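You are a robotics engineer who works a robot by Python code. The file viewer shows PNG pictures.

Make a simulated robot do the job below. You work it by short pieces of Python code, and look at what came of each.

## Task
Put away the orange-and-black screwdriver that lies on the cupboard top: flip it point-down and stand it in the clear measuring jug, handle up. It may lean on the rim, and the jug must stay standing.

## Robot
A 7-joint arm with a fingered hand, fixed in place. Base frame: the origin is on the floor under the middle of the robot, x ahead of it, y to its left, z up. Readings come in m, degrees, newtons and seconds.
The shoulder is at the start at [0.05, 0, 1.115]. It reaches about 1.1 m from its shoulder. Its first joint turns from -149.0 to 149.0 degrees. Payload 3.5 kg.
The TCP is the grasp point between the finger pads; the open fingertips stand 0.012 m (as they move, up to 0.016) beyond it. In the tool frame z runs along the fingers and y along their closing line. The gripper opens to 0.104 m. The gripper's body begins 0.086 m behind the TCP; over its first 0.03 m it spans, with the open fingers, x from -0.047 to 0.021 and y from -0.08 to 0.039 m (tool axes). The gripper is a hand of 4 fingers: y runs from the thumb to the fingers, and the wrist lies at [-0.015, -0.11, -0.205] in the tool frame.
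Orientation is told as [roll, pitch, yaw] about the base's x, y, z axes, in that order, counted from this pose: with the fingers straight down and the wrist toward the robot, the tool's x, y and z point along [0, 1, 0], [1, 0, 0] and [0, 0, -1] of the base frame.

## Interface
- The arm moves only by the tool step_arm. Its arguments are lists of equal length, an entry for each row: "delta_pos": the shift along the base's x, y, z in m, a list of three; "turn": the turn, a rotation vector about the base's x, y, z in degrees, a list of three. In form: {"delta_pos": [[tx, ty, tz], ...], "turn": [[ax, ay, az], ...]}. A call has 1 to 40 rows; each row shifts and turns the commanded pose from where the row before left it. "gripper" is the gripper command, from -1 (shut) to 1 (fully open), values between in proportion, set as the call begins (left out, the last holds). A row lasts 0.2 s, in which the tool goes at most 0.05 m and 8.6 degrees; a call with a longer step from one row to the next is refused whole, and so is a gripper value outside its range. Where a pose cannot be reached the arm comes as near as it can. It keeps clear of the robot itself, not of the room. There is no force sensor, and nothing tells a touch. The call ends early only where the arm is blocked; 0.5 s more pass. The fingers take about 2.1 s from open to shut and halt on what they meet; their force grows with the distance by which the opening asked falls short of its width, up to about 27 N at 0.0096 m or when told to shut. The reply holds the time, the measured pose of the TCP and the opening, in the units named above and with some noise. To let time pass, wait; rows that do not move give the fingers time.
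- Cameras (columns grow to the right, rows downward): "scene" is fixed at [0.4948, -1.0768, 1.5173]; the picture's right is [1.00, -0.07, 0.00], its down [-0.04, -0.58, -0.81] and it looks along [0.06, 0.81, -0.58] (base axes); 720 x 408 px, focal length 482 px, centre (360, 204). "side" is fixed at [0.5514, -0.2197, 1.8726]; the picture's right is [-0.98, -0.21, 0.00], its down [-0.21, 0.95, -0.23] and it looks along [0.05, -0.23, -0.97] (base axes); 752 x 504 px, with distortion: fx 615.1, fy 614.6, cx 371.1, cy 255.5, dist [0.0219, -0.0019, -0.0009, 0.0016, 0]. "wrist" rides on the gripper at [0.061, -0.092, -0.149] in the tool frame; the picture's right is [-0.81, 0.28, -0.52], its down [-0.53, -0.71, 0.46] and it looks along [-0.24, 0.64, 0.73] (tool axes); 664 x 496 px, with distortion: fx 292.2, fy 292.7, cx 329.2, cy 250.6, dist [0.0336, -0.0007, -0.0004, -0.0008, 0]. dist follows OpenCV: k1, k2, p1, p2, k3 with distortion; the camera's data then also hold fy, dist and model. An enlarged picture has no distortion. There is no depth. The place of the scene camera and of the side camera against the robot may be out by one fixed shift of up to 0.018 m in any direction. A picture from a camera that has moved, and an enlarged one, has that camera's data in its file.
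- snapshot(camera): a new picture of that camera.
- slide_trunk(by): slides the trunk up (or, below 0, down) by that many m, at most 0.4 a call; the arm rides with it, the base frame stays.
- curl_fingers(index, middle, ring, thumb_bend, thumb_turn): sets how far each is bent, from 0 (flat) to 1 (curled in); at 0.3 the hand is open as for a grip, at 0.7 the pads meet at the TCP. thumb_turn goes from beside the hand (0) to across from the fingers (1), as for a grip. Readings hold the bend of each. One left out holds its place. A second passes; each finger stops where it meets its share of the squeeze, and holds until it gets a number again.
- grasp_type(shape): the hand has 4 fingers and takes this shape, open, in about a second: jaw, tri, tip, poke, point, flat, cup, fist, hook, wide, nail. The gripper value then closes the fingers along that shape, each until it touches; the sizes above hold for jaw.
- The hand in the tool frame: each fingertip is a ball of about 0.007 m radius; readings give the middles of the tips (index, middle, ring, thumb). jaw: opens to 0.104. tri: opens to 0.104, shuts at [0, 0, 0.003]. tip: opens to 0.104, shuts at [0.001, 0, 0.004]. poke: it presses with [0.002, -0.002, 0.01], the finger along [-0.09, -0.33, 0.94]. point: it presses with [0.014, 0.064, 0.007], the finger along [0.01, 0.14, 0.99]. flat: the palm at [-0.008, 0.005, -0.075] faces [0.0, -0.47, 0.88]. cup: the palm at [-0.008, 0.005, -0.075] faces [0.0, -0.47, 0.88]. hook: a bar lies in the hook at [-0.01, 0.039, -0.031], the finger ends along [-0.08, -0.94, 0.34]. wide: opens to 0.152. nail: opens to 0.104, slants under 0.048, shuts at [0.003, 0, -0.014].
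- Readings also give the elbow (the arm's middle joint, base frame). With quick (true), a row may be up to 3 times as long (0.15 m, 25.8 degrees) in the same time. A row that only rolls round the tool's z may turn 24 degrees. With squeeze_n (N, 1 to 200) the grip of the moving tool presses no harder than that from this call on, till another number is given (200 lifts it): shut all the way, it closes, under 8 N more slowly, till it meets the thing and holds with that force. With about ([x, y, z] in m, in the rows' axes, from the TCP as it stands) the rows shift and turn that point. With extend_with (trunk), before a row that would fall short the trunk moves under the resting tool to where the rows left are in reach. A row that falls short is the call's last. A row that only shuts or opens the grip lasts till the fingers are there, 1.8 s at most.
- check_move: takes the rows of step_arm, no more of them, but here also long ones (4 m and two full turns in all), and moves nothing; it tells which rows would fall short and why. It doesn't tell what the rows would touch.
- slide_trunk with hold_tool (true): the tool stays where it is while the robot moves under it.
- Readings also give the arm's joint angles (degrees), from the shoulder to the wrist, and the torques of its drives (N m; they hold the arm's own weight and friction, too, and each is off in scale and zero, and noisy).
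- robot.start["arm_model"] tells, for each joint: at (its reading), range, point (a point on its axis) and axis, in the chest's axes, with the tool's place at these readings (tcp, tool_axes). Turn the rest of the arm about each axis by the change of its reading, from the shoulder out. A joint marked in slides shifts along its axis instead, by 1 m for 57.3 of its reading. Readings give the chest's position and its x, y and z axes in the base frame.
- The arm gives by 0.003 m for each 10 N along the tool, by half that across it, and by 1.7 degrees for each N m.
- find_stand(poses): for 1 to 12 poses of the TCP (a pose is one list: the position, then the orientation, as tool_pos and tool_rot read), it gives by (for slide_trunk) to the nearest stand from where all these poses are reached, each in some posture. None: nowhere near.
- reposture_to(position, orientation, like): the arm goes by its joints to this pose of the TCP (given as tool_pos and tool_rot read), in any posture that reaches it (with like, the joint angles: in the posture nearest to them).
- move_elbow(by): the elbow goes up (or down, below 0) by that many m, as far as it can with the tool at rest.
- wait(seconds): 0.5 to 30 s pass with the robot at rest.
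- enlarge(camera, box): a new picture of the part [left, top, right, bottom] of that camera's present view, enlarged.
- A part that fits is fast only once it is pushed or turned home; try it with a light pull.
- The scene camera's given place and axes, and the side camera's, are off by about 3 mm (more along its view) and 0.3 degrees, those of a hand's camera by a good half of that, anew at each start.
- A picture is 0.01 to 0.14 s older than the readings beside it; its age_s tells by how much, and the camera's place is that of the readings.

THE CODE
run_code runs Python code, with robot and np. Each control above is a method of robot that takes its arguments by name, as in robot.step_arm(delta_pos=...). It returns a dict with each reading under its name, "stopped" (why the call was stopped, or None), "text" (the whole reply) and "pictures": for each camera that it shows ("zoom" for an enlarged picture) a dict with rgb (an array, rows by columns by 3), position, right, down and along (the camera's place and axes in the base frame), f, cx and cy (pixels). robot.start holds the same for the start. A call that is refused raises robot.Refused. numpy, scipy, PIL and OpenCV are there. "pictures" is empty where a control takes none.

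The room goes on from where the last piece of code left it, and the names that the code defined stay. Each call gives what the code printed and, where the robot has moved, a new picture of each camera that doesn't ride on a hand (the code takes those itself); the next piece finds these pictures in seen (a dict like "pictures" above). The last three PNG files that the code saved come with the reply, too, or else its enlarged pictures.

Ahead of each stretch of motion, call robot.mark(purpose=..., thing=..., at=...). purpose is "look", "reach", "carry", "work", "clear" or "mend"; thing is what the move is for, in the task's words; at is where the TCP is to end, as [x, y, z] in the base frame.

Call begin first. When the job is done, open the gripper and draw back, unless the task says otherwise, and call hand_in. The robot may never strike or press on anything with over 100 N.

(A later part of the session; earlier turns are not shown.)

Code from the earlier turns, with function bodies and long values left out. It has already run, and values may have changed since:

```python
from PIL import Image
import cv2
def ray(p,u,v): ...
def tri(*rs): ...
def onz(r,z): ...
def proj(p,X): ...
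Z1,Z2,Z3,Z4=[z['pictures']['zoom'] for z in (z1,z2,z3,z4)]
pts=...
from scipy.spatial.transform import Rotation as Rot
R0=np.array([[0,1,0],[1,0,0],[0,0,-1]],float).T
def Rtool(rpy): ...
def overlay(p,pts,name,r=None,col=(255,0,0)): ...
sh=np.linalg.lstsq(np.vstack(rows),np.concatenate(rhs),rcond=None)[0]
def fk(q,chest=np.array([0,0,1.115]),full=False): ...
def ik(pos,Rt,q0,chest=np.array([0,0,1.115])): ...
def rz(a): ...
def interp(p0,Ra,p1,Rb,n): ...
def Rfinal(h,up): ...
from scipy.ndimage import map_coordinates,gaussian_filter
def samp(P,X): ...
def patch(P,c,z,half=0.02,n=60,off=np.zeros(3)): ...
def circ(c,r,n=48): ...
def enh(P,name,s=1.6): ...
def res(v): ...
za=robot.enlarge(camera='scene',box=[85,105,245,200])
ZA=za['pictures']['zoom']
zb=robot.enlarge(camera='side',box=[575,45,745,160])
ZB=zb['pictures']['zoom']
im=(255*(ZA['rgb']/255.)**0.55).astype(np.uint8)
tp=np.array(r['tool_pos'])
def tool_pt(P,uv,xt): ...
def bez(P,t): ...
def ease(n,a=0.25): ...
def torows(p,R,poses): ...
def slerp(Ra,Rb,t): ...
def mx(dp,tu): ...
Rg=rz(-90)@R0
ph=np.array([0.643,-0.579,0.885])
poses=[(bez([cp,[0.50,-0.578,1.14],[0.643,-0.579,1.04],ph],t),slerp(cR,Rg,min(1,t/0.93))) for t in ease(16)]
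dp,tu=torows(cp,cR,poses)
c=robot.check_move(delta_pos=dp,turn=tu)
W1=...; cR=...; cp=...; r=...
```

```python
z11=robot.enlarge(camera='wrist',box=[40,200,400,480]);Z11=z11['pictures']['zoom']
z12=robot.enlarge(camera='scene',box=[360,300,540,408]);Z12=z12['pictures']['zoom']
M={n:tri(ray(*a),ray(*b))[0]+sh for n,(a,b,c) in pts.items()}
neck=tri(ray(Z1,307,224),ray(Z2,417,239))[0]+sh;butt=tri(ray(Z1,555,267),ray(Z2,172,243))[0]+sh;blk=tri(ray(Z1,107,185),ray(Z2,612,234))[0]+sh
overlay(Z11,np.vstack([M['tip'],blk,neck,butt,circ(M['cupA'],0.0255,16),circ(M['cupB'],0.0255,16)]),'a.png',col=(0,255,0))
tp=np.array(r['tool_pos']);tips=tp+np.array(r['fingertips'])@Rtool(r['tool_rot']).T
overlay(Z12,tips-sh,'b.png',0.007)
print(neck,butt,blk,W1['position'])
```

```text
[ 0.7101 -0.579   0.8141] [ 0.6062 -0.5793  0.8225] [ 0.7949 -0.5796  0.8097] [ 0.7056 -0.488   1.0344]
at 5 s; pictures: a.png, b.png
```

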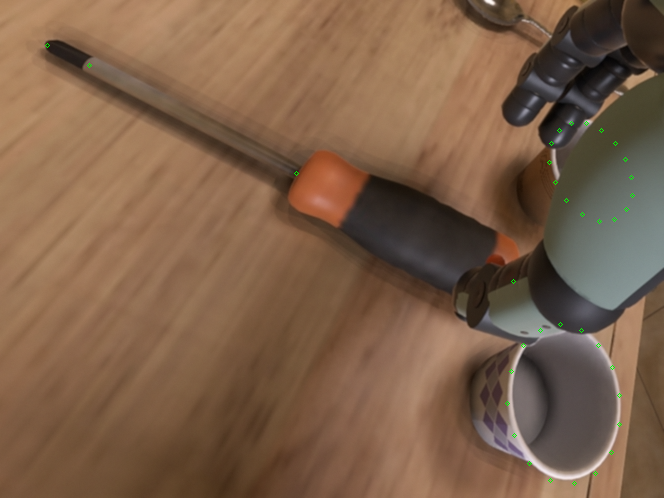

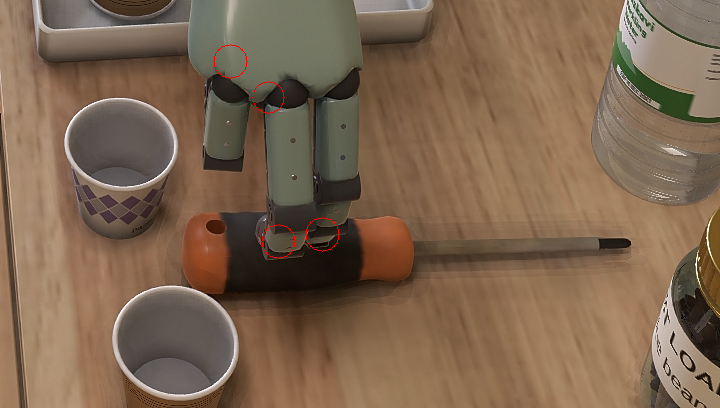

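```python
d=np.array([0.643,-0.5795,0.823])-np.array(r['tool_pos'])
poses=[(cp+d*t,cR) for t in ease(5)]
dp,tu=torows(cp,cR,poses)
r=robot.step_arm(delta_pos=dp,turn=tu);print(r['text']);cp,cR=poses[-1]
za=robot.enlarge(camera='scene',box=[360,300,540,408]);zb=robot.enlarge(camera='wrist',box=[150,170,430,400])
```

```text
time: 6.8
tool_pos: [0.6417, -0.581, 0.8355]
tool_rot: [0.3, -2.0, -89.9]
finger_gap: 0.0617
shape: tri
bend: [0.44, 0.44, 0.95, 0.48, 1.0]
fingertips: [[0.0093, 0.0401, 0.0035], [-0.0082, 0.041, 0.0016], [-0.0254, -0.0068, -0.0555], [0.0002, -0.0362, 0.0033]]
joint angles: [38.8, 83.9, 9.5, 10.2, -33.8, -61.4, 61.7]
joint torques: [-3.01, 1.82, -4.38, -4.85, 2.98, -2.05, -0.13]
elbow: [0.5499, -0.4023, 1.0467]
joints allow a turn about the tool's z of: [70.0, -140.0]
trunk travel left (down, up): [-0.6, 0.11]
chest position: [-0.0022, 0.0011, 1.1148]
chest axes: [[1.0, -0.0002, 0.0018], [0.0002, 1.0, -0.0006], [-0.0018, 0.0006, 1.0]]
at 7 s; pictures: scene, side, 027_zoom.png, 028_zoom.png
```

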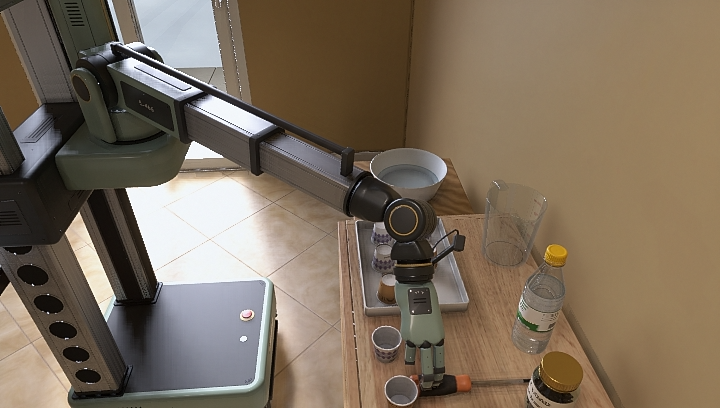

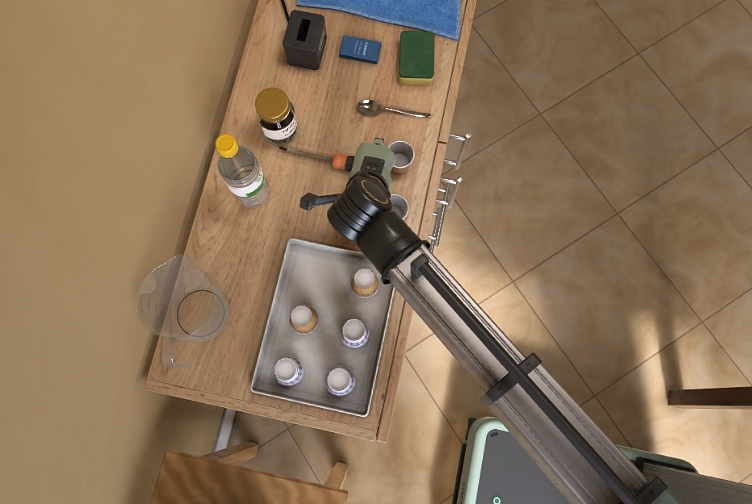

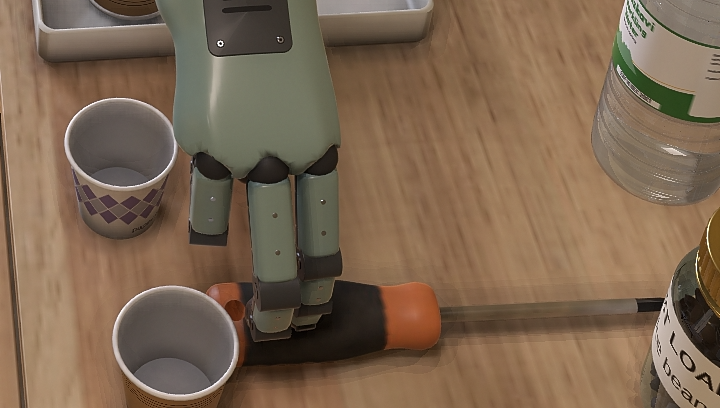

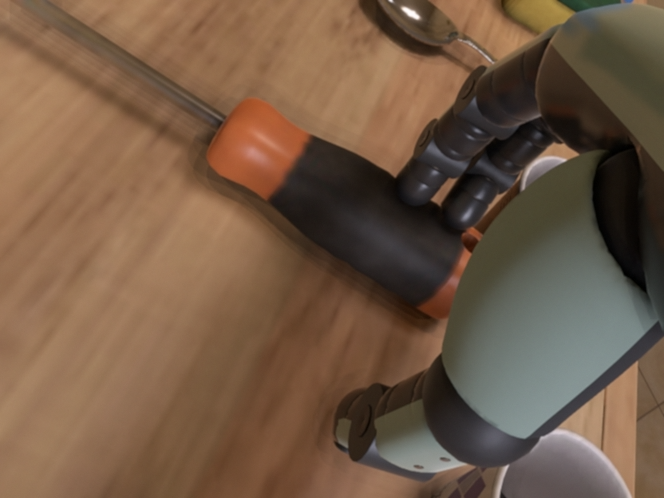

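```python
robot.mark(purpose='mend',thing='orange-and-black screwdriver',at=[0.643,-0.5795,0.878])
poses=[(cp+np.array([0,0,0.055])*t,cR) for t in ease(4)]
dp,tu=torows(cp,cR,poses)
r=robot.step_arm(delta_pos=dp,turn=tu);print(r['text']);cp,cR=poses[-1]
Za=robot.enlarge(camera='scene',box=[370,310,550,408])['pictures']['zoom']
Zb=robot.enlarge(camera='wrist',box=[40,150,400,430])['pictures']['zoom']
Zc=robot.enlarge(camera='side',box=[260,110,430,225])['pictures']['zoom']
```

```text
time: 8.1
tool_pos: [0.6424, -0.5789, 0.8797]
tool_rot: [0.1, 0.0, -90.0]
finger_gap: 0.0553
shape: tri
bend: [0.48, 0.49, 0.95, 0.49, 1.0]
fingertips: [[0.0083, 0.0353, 0.0042], [-0.0087, 0.0354, 0.0043], [-0.0254, -0.0068, -0.0555], [0.0002, -0.0362, 0.0033]]
joint angles: [39.0, 87.7, 9.5, 10.2, -30.9, -65.7, 58.5]
joint torques: [1.44, 24.37, 0.5, -0.35, -0.7, 0.5, 0.06]
elbow: [0.5478, -0.4041, 1.0857]
joints allow a turn about the tool's z of: [70.0, -140.0]
trunk travel left (down, up): [-0.6, 0.11]
chest position: [-0.0001, 0.0004, 1.1144]
chest axes: [[1.0, 0.0, 0.0003], [0.0, 1.0, 0.0003], [-0.0003, -0.0003, 1.0]]
at 8 s; pictures: scene, side, 031_zoom.png, 032_zoom.png, 033_zoom.png
```

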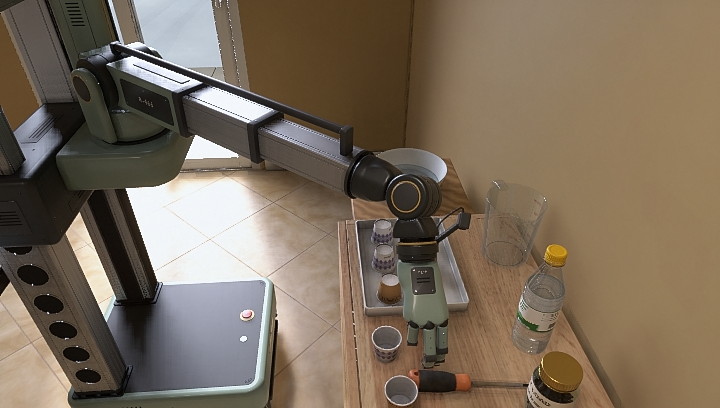

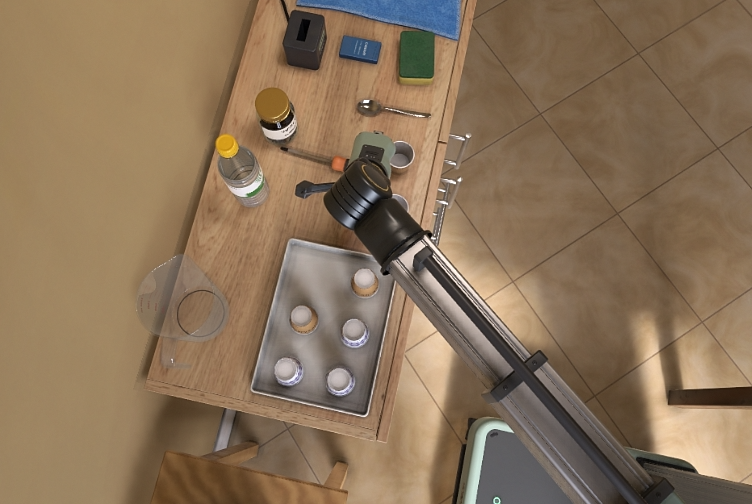

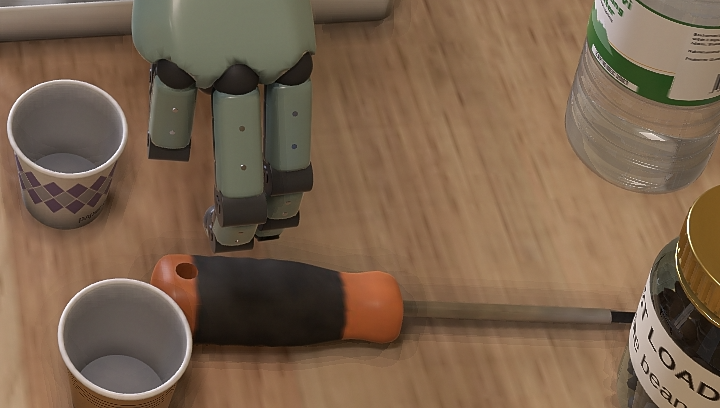

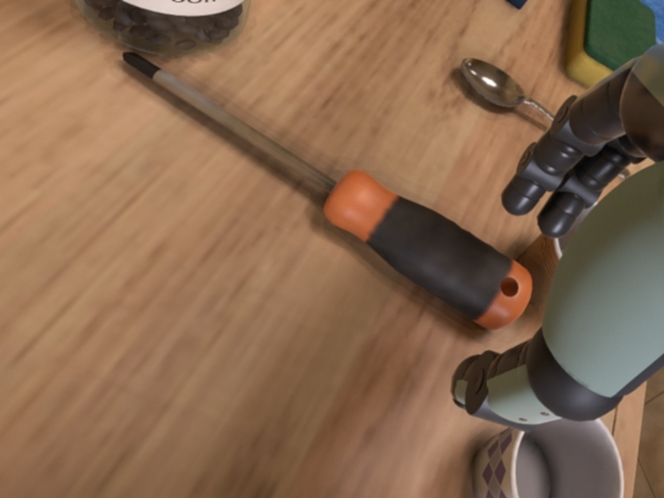

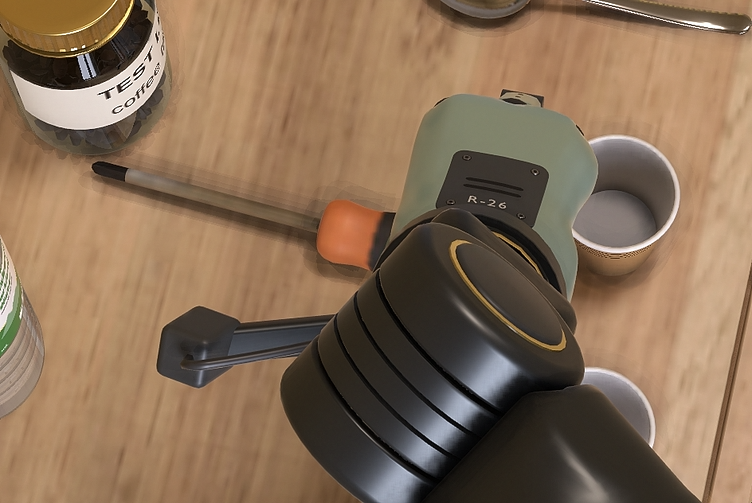

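```python
def rs(P,u,v):
    o,d=ray(P,u,v);return o+sh,d
N={}
N['tip']=tri(rs(Zc,92,167),ray(Zb,124,56))
N['blk']=tri(rs(Zc,126,174),ray(Zb,157,74),rs(Za,611,317))
N['neck']=tri(rs(Zc,320,226),ray(Zb,333,188),rs(Za,402,310))
N['hole']=tri(ray(Zb,509,287),rs(Za,186,270))
for k,v in N.items():print(k,v)
for uv in [(345,271),(343,340),(270,259),(270,346),(200,255),(198,344),(151,290)]:print('scene',uv,onz(rs(Za,*uv),0.8205))
for uv in [(399,196),(367,242),(460,225),(420,285),(513,261),(474,323),(525,305)]:print('wrist',uv,onz(ray(Zb,*uv),0.8205))
print('cupB',onz(rs(Za,125,340),0.8456),onz(rs(Zc,618,192),0.8456),'cupA',onz(rs(Za,67,127),0.8478))
import time
a=robot.enlarge(camera='scene',box=[370,310,550,408])['pictures']['zoom']
print(np.abs(gaussian_filter(a['rgb'].astype(float)-Za['rgb'],(2,2,0))).max())
```

```text
tip (array([ 0.8155, -0.6225,  0.8018]), [0.0, 0.0])
blk (array([ 0.7981, -0.6191,  0.809 ]), [0.001, 0.0004, 0.0012])
neck (array([ 0.7127, -0.6123,  0.8129]), [0.001, 0.0004, 0.0013])
hole (array([ 0.6242, -0.6019,  0.8333]), [0.0014, 0.0014])
scene (345, 271) [ 0.6904 -0.5977  0.8205]
scene (343, 340) [ 0.6821 -0.6287  0.8205]
scene (270, 259) [ 0.6608 -0.5898  0.8205]
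scene (270, 346) [ 0.6527 -0.6292  0.8205]
scene (200, 255) [ 0.6323 -0.5857  0.8205]
scene (198, 344) [ 0.6244 -0.6262  0.8205]
scene (151, 290) [ 0.6095 -0.6006  0.8205]
wrist (399, 196) [ 0.6867 -0.6217  0.8205]
wrist (367, 242) [ 0.6887 -0.5936  0.8205]
wrist (460, 225) [ 0.6547 -0.6256  0.8205]
wrist (420, 285) [ 0.6599 -0.5884  0.8205]
wrist (513, 261) [ 0.6228 -0.6237  0.8205]
wrist (474, 323) [ 0.6306 -0.5852  0.8205]
wrist (525, 305) [ 0.6096 -0.6059  0.8205]
cupB [ 0.5921 -0.6386  0.8456] [ 0.5942 -0.64    0.8456] cupA [ 0.5817 -0.5383  0.8478]
1.2867885224727975
at 8 s; pictures: 035_zoom.png
```

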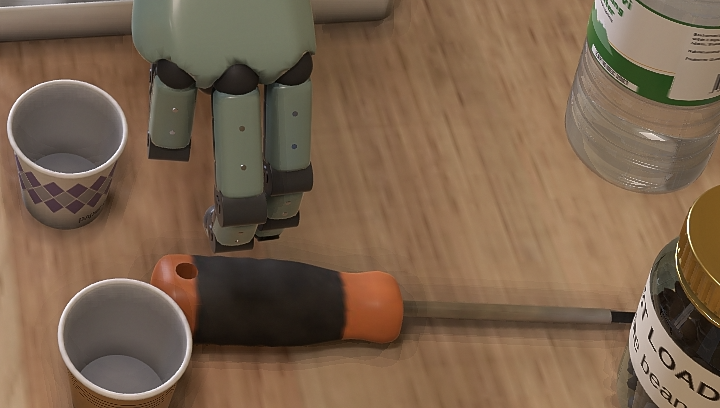

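```python
robot.mark(purpose='reach',thing='orange-and-black screwdriver',at=[0.6475,-0.606,0.825])
Rg=rz(-95)@R0
pm=np.array(r['tool_pos']);d=np.array([0.6475,-0.606,0.856])-pm
poses=[(cp+bez([np.zeros(3),[d[0],d[1],0],d],t),slerp(cR,Rg,t)) for t in ease(4)]
dp,tu=torows(cp,cR,poses)
r=robot.step_arm(delta_pos=dp,turn=tu);print(r['text']);cp,cR=poses[-1]
Za2=robot.enlarge(camera='scene',box=[370,310,550,408])['pictures']['zoom']
Zb2=robot.enlarge(camera='wrist',box=[40,170,400,450])['pictures']['zoom']
ax=np.array([[0.6095,-0.603,0.8222],[0.6475,-0.6062,0.820],[0.7127,-0.612,0.8135],[0.798,-0.619,0.8085],[0.8135,-0.6205,0.807]])
overlay(Zb2,np.vstack([ax,ax[1]+[0,0.0177,0],ax[1]-[0,0.0177,0]]),'a.png',col=(0,255,0));Image.fromarray(Za2['rgb']).save('b.png')
```

```text
time: 9.5
tool_pos: [0.6466, -0.6036, 0.8559]
tool_rot: [0.2, 0.2, -95.1]
finger_gap: 0.0553
shape: tri
bend: [0.48, 0.49, 0.95, 0.49, 1.0]
fingertips: [[0.0083, 0.0353, 0.0042], [-0.0087, 0.0354, 0.0043], [-0.0254, -0.0068, -0.0555], [0.0002, -0.0362, 0.0033]]
joint angles: [39.8, 86.1, 10.3, 11.0, -32.4, -66.5, 63.3]
joint torques: [1.3, 24.89, -0.22, -0.43, -0.74, 0.72, 0.16]
elbow: [0.5622, -0.4303, 1.0693]
joints allow a turn about the tool's z of: [50.0, -140.0]
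trunk travel left (down, up): [-0.6, 0.11]
chest position: [0.0, 0.0003, 1.1145]
chest axes: [[1.0, 0.0, 0.0003], [0.0, 1.0, 0.0004], [-0.0003, -0.0004, 1.0]]
at 10 s; pictures: scene, side, a.png, b.png
```

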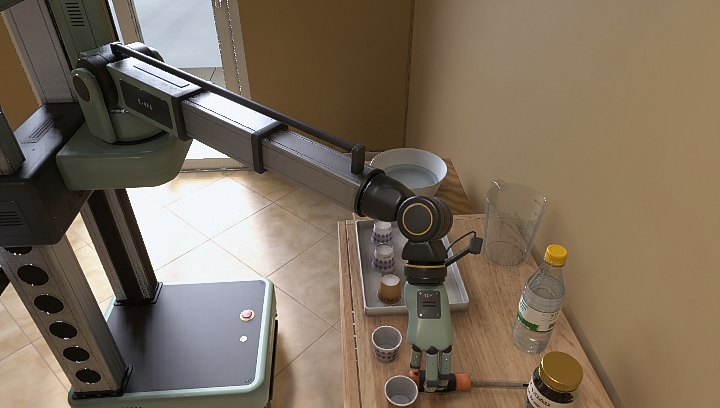

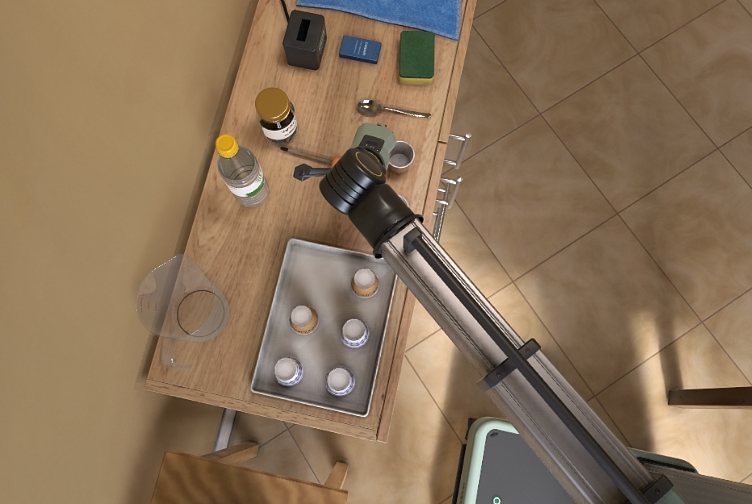

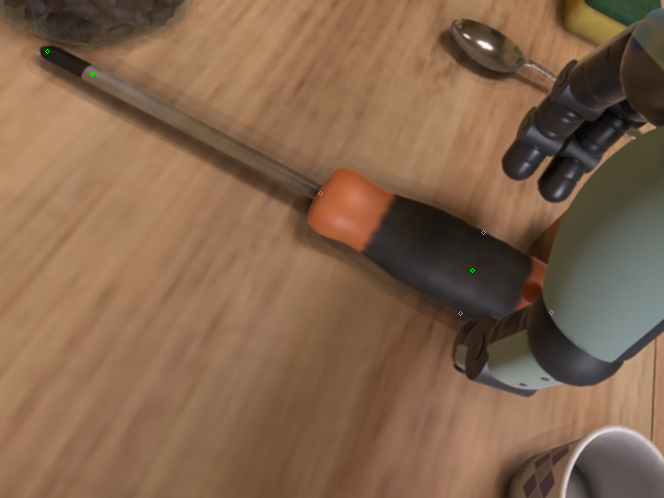

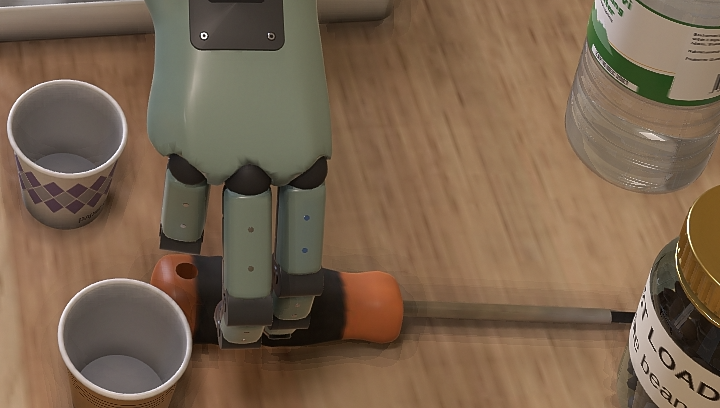

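```python
d=np.array([0.6475,-0.6062,0.8245])-np.array(r['tool_pos'])
poses=[(cp+d*t,cR) for t in ease(4)]
dp,tu=torows(cp,cR,poses)
r=robot.step_arm(delta_pos=dp,turn=tu);print(r['text']);cp,cR=poses[-1]
if abs(r['tool_pos'][2]-0.8245)<0.003 and abs(r['finger_gap']-0.0553)<0.002 and r['joint_torques' if 'joint_torques' in r else 'joint torques'][1]>20:
    r=robot.step_arm(delta_pos=[[0,0,0]],turn=[[0,0,0]],gripper=-1,squeeze_n=22);print(r['text'])
Za2=robot.enlarge(camera='scene',box=[370,310,550,408])['pictures']['zoom']
Zb2=robot.enlarge(camera='wrist',box=[20,150,400,430])['pictures']['zoom']
```

```text
time: 10.7
tool_pos: [0.648, -0.6071, 0.8248]
tool_rot: [0.2, 0.2, -95.0]
finger_gap: 0.0553
shape: tri
bend: [0.48, 0.49, 0.95, 0.49, 1.0]
fingertips: [[0.0083, 0.0353, 0.0042], [-0.0087, 0.0354, 0.0043], [-0.0254, -0.0068, -0.0555], [0.0002, -0.0362, 0.0033]]
joint angles: [39.9, 83.8, 10.5, 11.1, -32.9, -64.6, 64.5]
joint torques: [1.53, 25.03, -2.61, -1.74, -0.7, 0.69, 0.13]
elbow: [0.5621, -0.4343, 1.0397]
joints allow a turn about the tool's z of: [50.0, -130.0]
trunk travel left (down, up): [-0.6, 0.11]
chest position: [0.0, 0.0002, 1.1145]
chest axes: [[1.0, 0.0, 0.0002], [0.0, 1.0, 0.0004], [-0.0002, -0.0004, 1.0]]
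time: 12.5
tool_pos: [0.6482, -0.6064, 0.8265]
tool_rot: [0.2, 0.2, -95.1]
finger_gap: 0.0241
shape: tri
bend: [0.61, 0.62, 0.97, 0.59, 1.0]
fingertips: [[0.0087, 0.0174, 0.0039], [-0.0078, 0.0184, 0.0038], [-0.0246, -0.0071, -0.058], [-0.0001, -0.0216, 0.0026]]
joint angles: [39.9, 83.9, 10.5, 11.1, -32.9, -64.6, 64.5]
joint torques: [1.39, 24.86, -1.61, -1.67, -0.54, 0.53, 0.08]
elbow: [0.5674, -0.4336, 1.0435]
joints allow a turn about the tool's z of: [50.0, -130.0]
trunk travel left (down, up): [-0.6, 0.11]
chest position: [-0.0001, 0.0003, 1.1145]
chest axes: [[1.0, 0.0, 0.0004], [0.0, 1.0, 0.0003], [-0.0004, -0.0003, 1.0]]
at 13 s; pictures: scene, side, 042_zoom.png, 043_zoom.png
```

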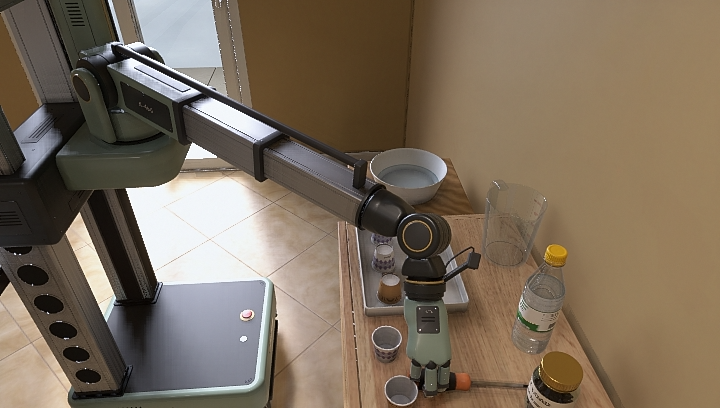

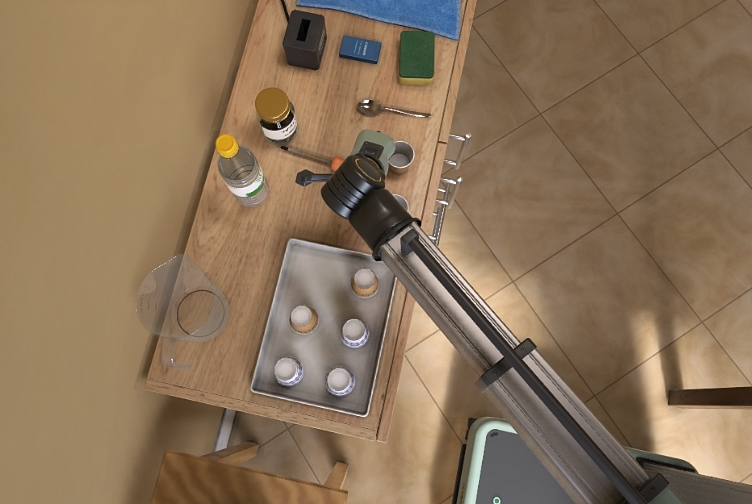

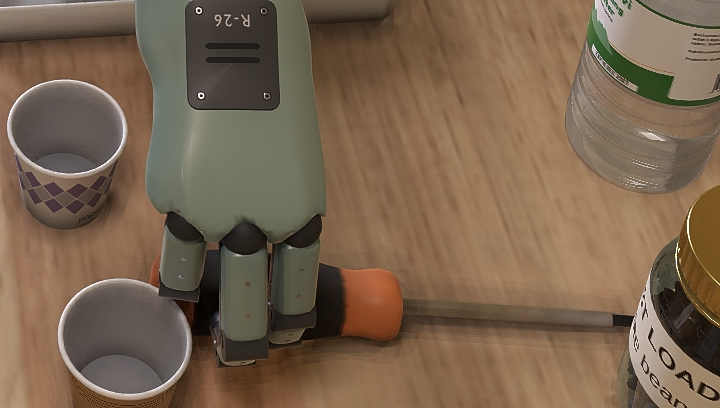

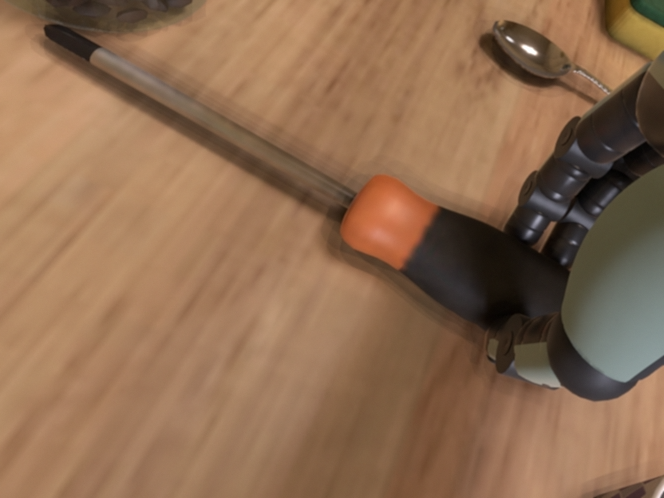

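```python
def tipsw(r):return np.array(r['tool_pos'])+np.array(r['fingertips'])@Rtool(r['tool_rot']).T
Zb3=robot.enlarge(camera='wrist',box=[230,240,380,390])['pictures']['zoom']
Za3=robot.enlarge(camera='scene',box=[390,350,490,408])['pictures']['zoom']
def gam(P,g=0.6):
    Q=dict(P);Q['rgb']=(255*(P['rgb']/255.)**g).astype(np.uint8);return Q
T=tipsw(r);print(T)
overlay(gam(Zb3),T[[0,1,3]],'a.png',0.007,(0,255,0));overlay(gam(Za3),T[[0,1,3]]-sh,'b.png',0.007,(0,255,0))
Zc3=robot.enlarge(camera='side',box=[260,110,430,225])['pictures']['zoom'];Image.fromarray(Zc3['rgb']).save('c.png')
```

```text
[[ 0.6553 -0.6245  0.8226]
 [ 0.6388 -0.624   0.8226]
 [ 0.6241 -0.5973  0.8844]
 [ 0.65   -0.5849  0.824 ]]
at 13 s; pictures: a.png, b.png, c.png
```

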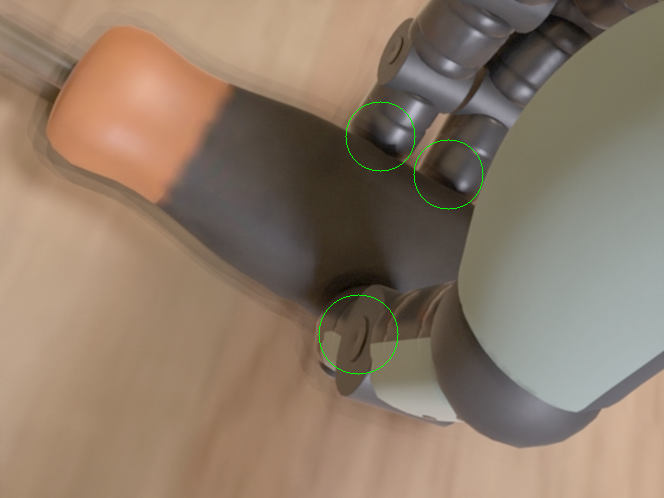

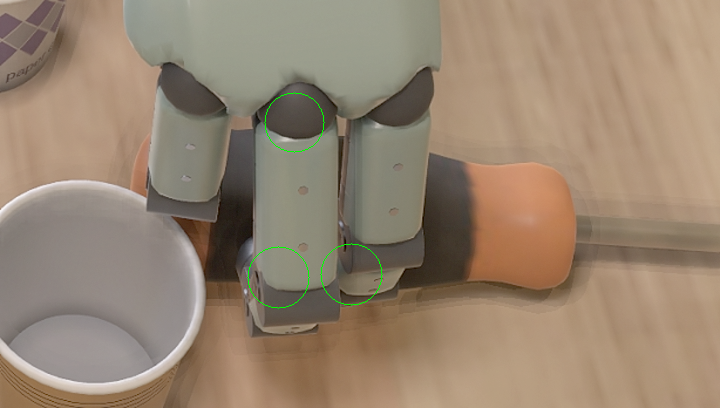

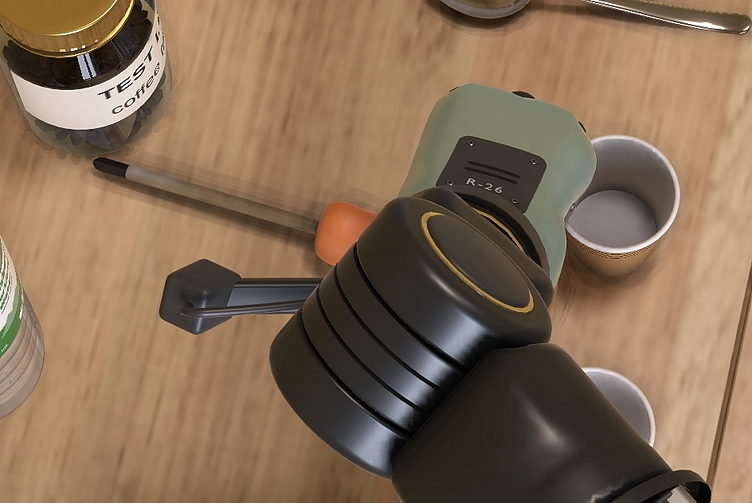

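```python
import matplotlib;matplotlib.use('Agg');import matplotlib.pyplot as plt
def edges(P,c,adir,s=np.zeros(3)):
    # silhouette of dark grip across the axis at point c
    o=P['position']+s;v=c-o;v/=np.linalg.norm(v);n=np.cross(adir,v);n/=np.linalg.norm(n)
    t=np.linspace(-0.026,0.026,261);X=c+t[:,None]*n
    uv=proj(P,X-s);im=P['rgb'].astype(float)
    g=map_coordinates(im[...,0]-im[...,2],[uv[:,1],uv[:,0]],order=1);g=gaussian_filter(g,1.5)
    dg=np.gradient(g);i=np.argmin(dg[:100]);j=160+np.argmax(dg[160:])
    return o,X[i],X[j],t[i],t[j]
fig,axs=plt.subplots(1,2,figsize=(12,6))
for a_,views,c,ad in [(axs[0],[(Z1,sh),(Z2,sh),(Z11,0*sh)],np.array([0.650,-0.579,0.818]),np.array([1,0,-0.05])),(axs[1],[(Za,sh),(Zb,0*sh),(Zb2,0*sh)],np.array([0.652,-0.6066,0.818]),np.array([1,-0.085,-0.05]))]:
    for P,s in views:
        o,A,B,ta,tb=edges(P,c,ad/np.linalg.norm(ad),s);print(round(ta,4),round(tb,4),round(tb-ta,4))
        for E in (A,B):
            dd=E-o;dd/=np.linalg.norm(dd);L=np.array([E-0.05*dd,E+0.05*dd]);yy=L[:,1]-(L[:,0]-c[0])*ad[1];zz=L[:,2]-(L[:,0]-c[0])*ad[2];a_.plot(yy,zz)
    a_.axhline(0.804,c='k');a_.set_xlim(c[1]-0.035,c[1]+0.035);a_.set_ylim(0.79,0.86);a_.set_aspect('equal');a_.grid()
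for t in T[[0,1,3]]:axs[1].add_patch(plt.Circle((t[1]+(t[0]-0.652)*0.085,t[2]),0.007,fill=False))
plt.savefig('a.png',dpi=80)
```

```text
Traceback (most recent call last):
  File "code20", line 1, in <module>
    import matplotlib;matplotlib.use('Agg');import matplotlib.pyplot as plt
    ^^^^^^^^^^^^^^^^^
ModuleNotFoundError: No module named 'matplotlib'
at 13 s; pictures: none, as the robot has not moved
```

```python
def edges(P,c,adir,s=np.zeros(3)):
    o=P['position']+s;v=c-o;v/=np.linalg.norm(v);n=np.cross(adir,v);n/=np.linalg.norm(n)
    t=np.linspace(-0.026,0.026,261);X=c+t[:,None]*n
    uv=proj(P,X-s);im=P['rgb'].astype(float)
    g=map_coordinates(im[...,0]-im[...,2],[uv[:,1],uv[:,0]],order=1);g=gaussian_filter(g,1.5)
    dg=np.gradient(g);i=np.argmin(dg[:100]);j=160+np.argmax(dg[160:])
    return o,X[i],X[j],t[i],t[j]
out=[]
for k,(views,c,ad) in enumerate([([(Z1,sh),(Z2,sh),(Z11,0*sh)],np.array([0.650,-0.579,0.818]),np.array([1,0,-0.05])),([(Za,sh),(Zb,0*sh),(Zb2,0*sh)],np.array([0.652,-0.6066,0.818]),np.array([1,-0.085,-0.05]))]):
    im=np.full((480,480,3),255,np.uint8);px=lambda y,z:(int(240+(y-c[1])*7000),int(240-(z-c[2])*7000))
    for g in np.arange(-0.03,0.031,0.005):
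        cv2.line(im,px(c[1]+g,0.7),px(c[1]+g,0.9),(225,225,225));cv2.line(im,px(-0.7,c[2]+g),px(-0.5,c[2]+g),(225,225,225))
    for (P,s),col in zip(views,[(255,0,0),(0,160,0),(0,0,255)]):
        o,A,B,ta,tb=edges(P,c,ad/np.linalg.norm(ad),s);print(round(ta,4),round(tb,4),round(tb-ta,4))
        for E in (A,B):
            dd=E-o;dd/=np.linalg.norm(dd);L=np.array([E-0.05*dd,E+0.05*dd]);yy=L[:,1]-(L[:,0]-c[0])*ad[1];zz=L[:,2]-(L[:,0]-c[0])*ad[2];cv2.line(im,px(yy[0],zz[0]),px(yy[1],zz[1]),col)
    cv2.line(im,px(-0.7,0.804),px(-0.5,0.804),(0,0,0))
    if k:
        for t in T[[0,1,3]]:cv2.circle(im,px(t[1]+(t[0]-0.652)*0.085,t[2]),49,(0,0,0))
    out.append(im)
Image.fromarray(np.hstack(out)).save('a.png')
```

```text
-0.016 0.016 0.032
-0.0194 0.0168 0.0362
-0.0166 0.0156 0.0322
-0.0172 0.016 0.0332
-0.0166 0.0162 0.0328
-0.0148 0.018 0.0328
at 13 s; pictures: a.png
```

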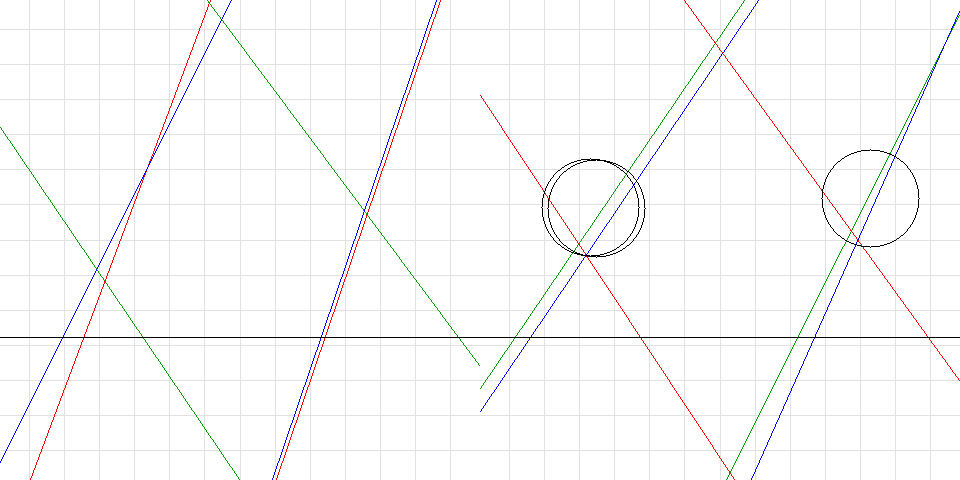

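```python
robot.mark(purpose='carry',thing='orange-and-black screwdriver',at=[0.86,-0.30,0.975])
Zb_before=robot.enlarge(camera='wrist',box=[20,150,400,430])['pictures']['zoom']
poses=[(cp+np.array([0.002,0.012,0.05])*t,cR) for t in ease(4)]
dp,tu=torows(cp,cR,poses)
r=robot.step_arm(delta_pos=dp,turn=tu);print(r['text']);cp,cR=poses[-1]
Za4=robot.enlarge(camera='scene',box=[370,300,560,408])['pictures']['zoom']
Zb4=robot.enlarge(camera='wrist',box=[20,150,400,430])['pictures']['zoom']
Zc4=robot.enlarge(camera='side',box=[250,110,420,225])['pictures']['zoom']
```

```text
time: 13.9
tool_pos: [0.65, -0.5958, 0.8746]
tool_rot: [0.2, 0.2, -95.0]
finger_gap: 0.0204
shape: tri
bend: [0.62, 0.63, 1.0, 0.59, 1.0]
fingertips: [[0.0084, 0.0168, 0.0041], [-0.0088, 0.0166, 0.0033], [-0.0253, -0.0044, -0.0665], [-0.0001, -0.0216, 0.0026]]
joint angles: [39.1, 87.4, 10.2, 10.9, -32.3, -68.0, 63.1]
joint torques: [1.19, 25.45, -0.67, -0.88, -0.65, 0.54, 0.08]
elbow: [0.5649, -0.4219, 1.087]
joints allow a turn about the tool's z of: [50.0, -140.0]
trunk travel left (down, up): [-0.6, 0.11]
chest position: [0.0, 0.0002, 1.1145]
chest axes: [[1.0, 0.0, 0.0002], [0.0, 1.0, 0.0004], [-0.0002, -0.0004, 1.0]]
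at 14 s; pictures: scene, side, 050_zoom.png, 051_zoom.png, 052_zoom.png
```

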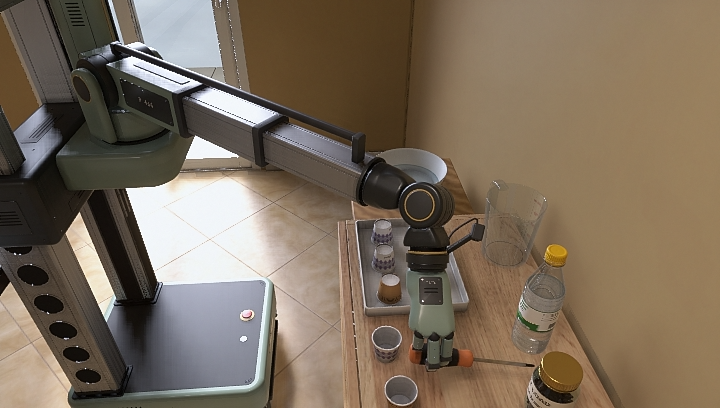

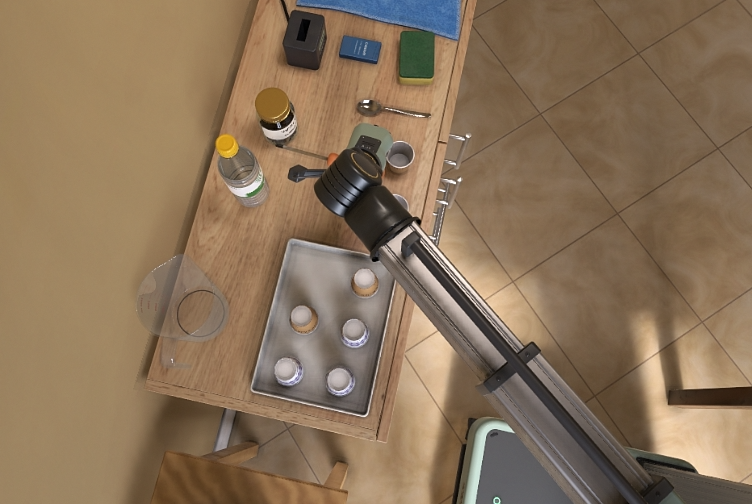

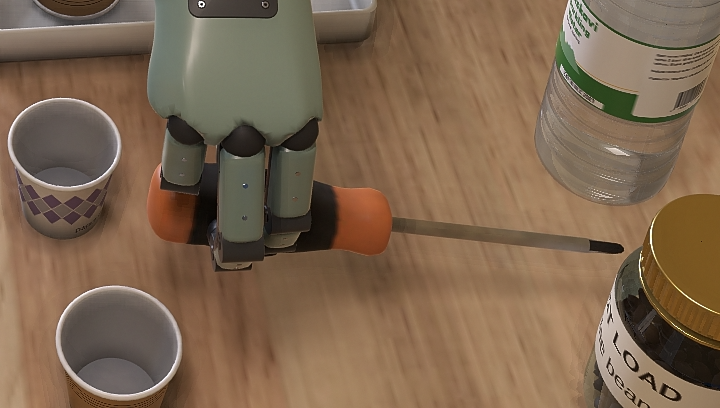

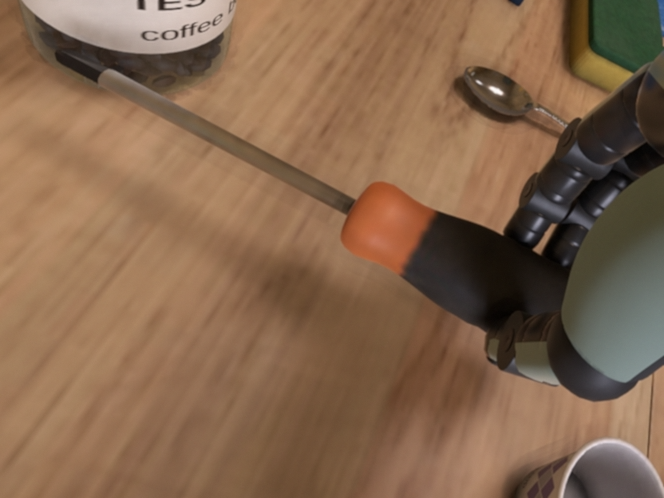

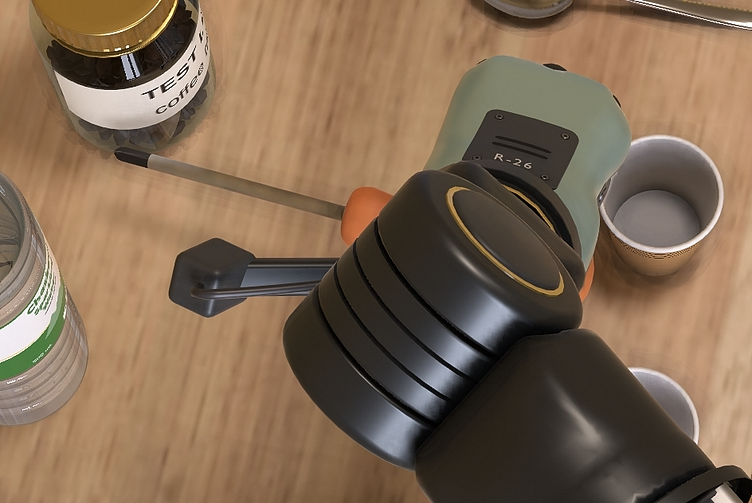

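```python
B={}
B['tip']=tri(rs(Zc4,115,153),ray(Zb4,56,56),rs(Za4,624,248))
B['blk']=tri(rs(Zc4,149,161),ray(Zb4,101,77),rs(Za4,589,245))
B['neck']=tri(rs(Zc4,344,213),ray(Zb4,352,207),rs(Za4,391,224))
Rt=Rtool(r['tool_rot']);tp=np.array(r['tool_pos'])
for k,v in B.items():print(k,v,'tool',Rt.T@(v[0]-tp))
s=robot.enlarge(camera='wrist',box=[20,150,400,430]);print(s['text'][:300]);Zb5=s['pictures']['zoom']
d=np.abs(gaussian_filter(Zb5['rgb'].astype(float)-Zb4['rgb'],(1.5,1.5,0))).max(2);print(d.max())
Image.fromarray(((Zb_before['rgb'].astype(float)+Zb5['rgb'])/2).astype(np.uint8)).save('a.png')
```

```text
tip (array([ 0.8139, -0.6092,  0.8453]), [0.0008, 0.0004, 0.0007]) tool [ 0.1644 -0.0009  0.0299]
blk (array([ 0.7992, -0.6079,  0.8475]), [0.0006, 0.001, 0.0013]) tool [ 0.1496 -0.0008  0.0276]
neck (array([ 0.7146, -0.599 ,  0.8578]), [0.0011, 0.0002, 0.0014]) tool [ 0.0646 -0.0024  0.017 ]
1.80 times; it has an f, cx and cy of its own
13.070210232889064
at 14 s; pictures: a.png
```

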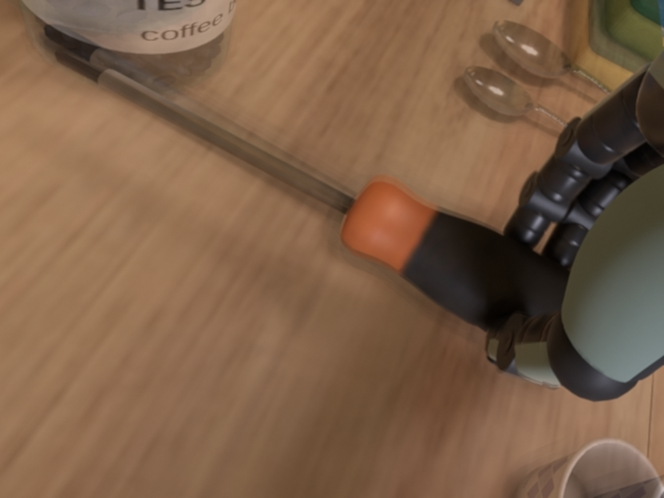

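```python
tipT=np.array([0.1644,-0.001,0.0299]);neckT=np.array([0.0646,-0.0024,0.017])
def Rfor(h,th,tipT,neckT):
    u=(tipT-neckT)/np.linalg.norm(tipT-neckT);f=np.array([0,0,1.0]);f-=u*(u@f);f/=np.linalg.norm(f)
    h,th=np.radians([h,th]);U=-np.array([np.sin(th)*np.cos(h),np.sin(th)*np.sin(h),np.cos(th)]);F=np.array([np.cos(th)*np.cos(h),np.cos(th)*np.sin(h),-np.sin(th)])
    return np.stack([U,F,np.cross(U,F)],1)@np.stack([u,f,np.cross(u,f)],1).T
J=np.array([0.873,-0.2946]);H=-83
R1=Rfor(H,4,tipT,neckT);p1=np.r_[J,0.980]-R1@tipT
ts=ease(26,0.2)
poses=[(bez([cp,[0.648,-0.585,1.06],[0.72,-0.32,1.19],p1],t),slerp(cR,R1,min(1,t/0.95))) for t in ts]
dp,tu=torows(cp,cR,poses);print(mx(dp,tu),p1)
def cyl(X,c,rad,top):
    dr=np.linalg.norm(X[:,:2]-c,axis=1)-rad;dz=X[:,2]-top
    return np.where((dr>0)&(dz>0),np.hypot(dr,dz),np.maximum(dr,dz)).min()
q=np.array(r['joint_angles'] if 'joint_angles' in r else r['joint angles'])
for p,R in poses:
    sd=np.array([p+R@(tipT+(neckT-tipT)*k) for k in np.linspace(0,2,12)]);cam=(p+R@np.array([0.061,-0.092,-0.149]))[None]
    q=ik(p,R,q)
    print(p,'tip',sd[0],'bot %.3f jar %.3f jug %.3f | cam bot %.3f z %.3f'%(cyl(sd,[0.841,-0.529],0.033,1.02),cyl(sd,[0.821,-0.659],0.034,0.91),cyl(sd,J,0.072,0.95),cyl(cam,[0.841,-0.529],0.033,1.02),cam[0,2]),np.round(q[4:]))
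print(robot.check_move(delta_pos=dp,turn=tu)['text'])
```

```text
(np.float64(0.025152615301276982), np.float64(5.6436106664607735)) [ 0.8767 -0.2972  1.147 ]
[ 0.6496 -0.5948  0.8809] tip [ 0.8132 -0.6055  0.8489] bot 0.048 jar 0.020 jug 0.245 | cam bot 0.092 z 1.028 [-33. -68.  62.]
[ 0.6497 -0.5933  0.8935] tip [ 0.8128 -0.5991  0.8574] bot 0.043 jar 0.026 jug 0.238 | cam bot 0.094 z 1.036 [-35. -68.  60.]
[ 0.6503 -0.5899  0.9108] tip [ 0.812  -0.5891  0.8689] bot 0.034 jar 0.037 jug 0.229 | cam bot 0.099 z 1.047 [-37. -68.  57.]
[ 0.6516 -0.584   0.9313] tip [ 0.8111 -0.5755  0.8821] bot 0.022 jar 0.050 jug 0.216 | cam bot 0.109 z 1.059 [-39. -67.  54.]
[ 0.6538 -0.5753  0.9532] tip [ 0.8098 -0.5589  0.8956] bot 0.010 jar 0.067 jug 0.200 | cam bot 0.123 z 1.072 [-42. -67.  51.]
[ 0.657  -0.5644  0.9747] tip [ 0.8085 -0.5407  0.9084] bot 0.002 jar 0.085 jug 0.182 | cam bot 0.139 z 1.084 [-44. -66.  47.]
[ 0.661  -0.5517  0.9953] tip [ 0.8072 -0.5215  0.9202] bot 0.002 jar 0.105 jug 0.164 | cam bot 0.157 z 1.094 [-47. -66.  44.]
[ 0.6659 -0.5374  1.0149] tip [ 0.8059 -0.5015  0.931 ] bot 0.012 jar 0.126 jug 0.145 | cam bot 0.177 z 1.103 [-49. -65.  41.]
[ 0.6717 -0.5217  1.0335] tip [ 0.8047 -0.481   0.9408] bot 0.027 jar 0.148 jug 0.127 | cam bot 0.198 z 1.111 [-51. -64.  37.]
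[ 0.6784 -0.505   1.051 ] tip [ 0.8036 -0.4605  0.9497] bot 0.045 jar 0.170 jug 0.108 | cam bot 0.218 z 1.118 [-54. -63.  34.]
[ 0.6859 -0.4875  1.0673] tip [ 0.8028 -0.4401  0.9577] bot 0.064 jar 0.191 jug 0.090 | cam bot 0.239 z 1.124 [-56. -63.  30.]
[ 0.6944 -0.4694  1.0825] tip [ 0.8023 -0.4201  0.9648] bot 0.082 jar 0.212 jug 0.074 | cam bot 0.260 z 1.129 [-57. -62.  27.]
[ 0.7038 -0.4509  1.0964] tip [ 0.8022 -0.4008  0.971 ] bot 0.099 jar 0.232 jug 0.059 | cam bot 0.279 z 1.133 [-59. -60.  23.]
[ 0.7141 -0.4324  1.109 ] tip [ 0.8027 -0.3825  0.9764] bot 0.113 jar 0.251 jug 0.048 | cam bot 0.298 z 1.136 [-61. -59.  20.]
[ 0.7253 -0.4141  1.1202] tip [ 0.8037 -0.3655  0.9809] bot 0.127 jar 0.269 jug 0.041 | cam bot 0.315 z 1.138 [-62. -58.  16.]
[ 0.7374 -0.3962  1.1299] tip [ 0.8055 -0.3498  0.9846] bot 0.140 jar 0.285 jug 0.038 | cam bot 0.330 z 1.139 [-64. -56.  12.]
[ 0.7505 -0.379   1.1382] tip [ 0.8082 -0.3359  0.9874] bot 0.152 jar 0.299 jug 0.038 | cam bot 0.343 z 1.139 [-65. -54.   9.]
[ 0.7645 -0.3627  1.1449] tip [ 0.8117 -0.3238  0.9894] bot 0.163 jar 0.312 jug 0.039 | cam bot 0.355 z 1.139 [-65. -53.   5.]
[ 0.7794 -0.3476  1.15  ] tip [ 0.8163 -0.3139  0.9906] bot 0.173 jar 0.321 jug 0.041 | cam bot 0.363 z 1.138 [-66. -50.   1.]
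[ 0.7953 -0.3339  1.1534] tip [ 0.8221 -0.3063  0.9908] bot 0.181 jar 0.329 jug 0.041 | cam bot 0.369 z 1.136 [-66. -48.  -4.]
[ 0.8121 -0.322   1.1551] tip [ 0.8291 -0.3011  0.9902] bot 0.188 jar 0.334 jug 0.040 | cam bot 0.372 z 1.133 [-66. -46.  -8.]
[ 0.8296 -0.3121  1.155 ] tip [ 0.8373 -0.2987  0.9886] bot 0.192 jar 0.336 jug 0.039 | cam bot 0.372 z 1.129 [-65. -43. -12.]
[ 0.8462 -0.305   1.1534] tip [ 0.8459 -0.2989  0.9864] bot 0.193 jar 0.336 jug 0.036 | cam bot 0.369 z 1.125 [-65. -40. -17.]
[ 0.8605 -0.3005  1.1509] tip [ 0.8568 -0.2979  0.9839] bot 0.196 jar 0.337 jug 0.034 | cam bot 0.366 z 1.122 [-65. -39. -18.]
[ 0.871  -0.2982  1.1485] tip [ 0.8673 -0.2955  0.9815] bot 0.199 jar 0.340 jug 0.031 | cam bot 0.366 z 1.119 [-65. -39. -18.]
[ 0.8767 -0.2972  1.147 ] tip [ 0.873  -0.2946  0.98  ] bot 0.200 jar 0.341 jug 0.030 | cam bot 0.365 z 1.118 [-65. -40. -17.]
every row is in reach
fingertips at the last pose, as now bent (base frame): [[0.895, -0.297, 1.139], [0.895, -0.3, 1.156], [0.867, -0.238, 1.185], [0.856, -0.303, 1.148]]
at 14 s; pictures: scene, side
```

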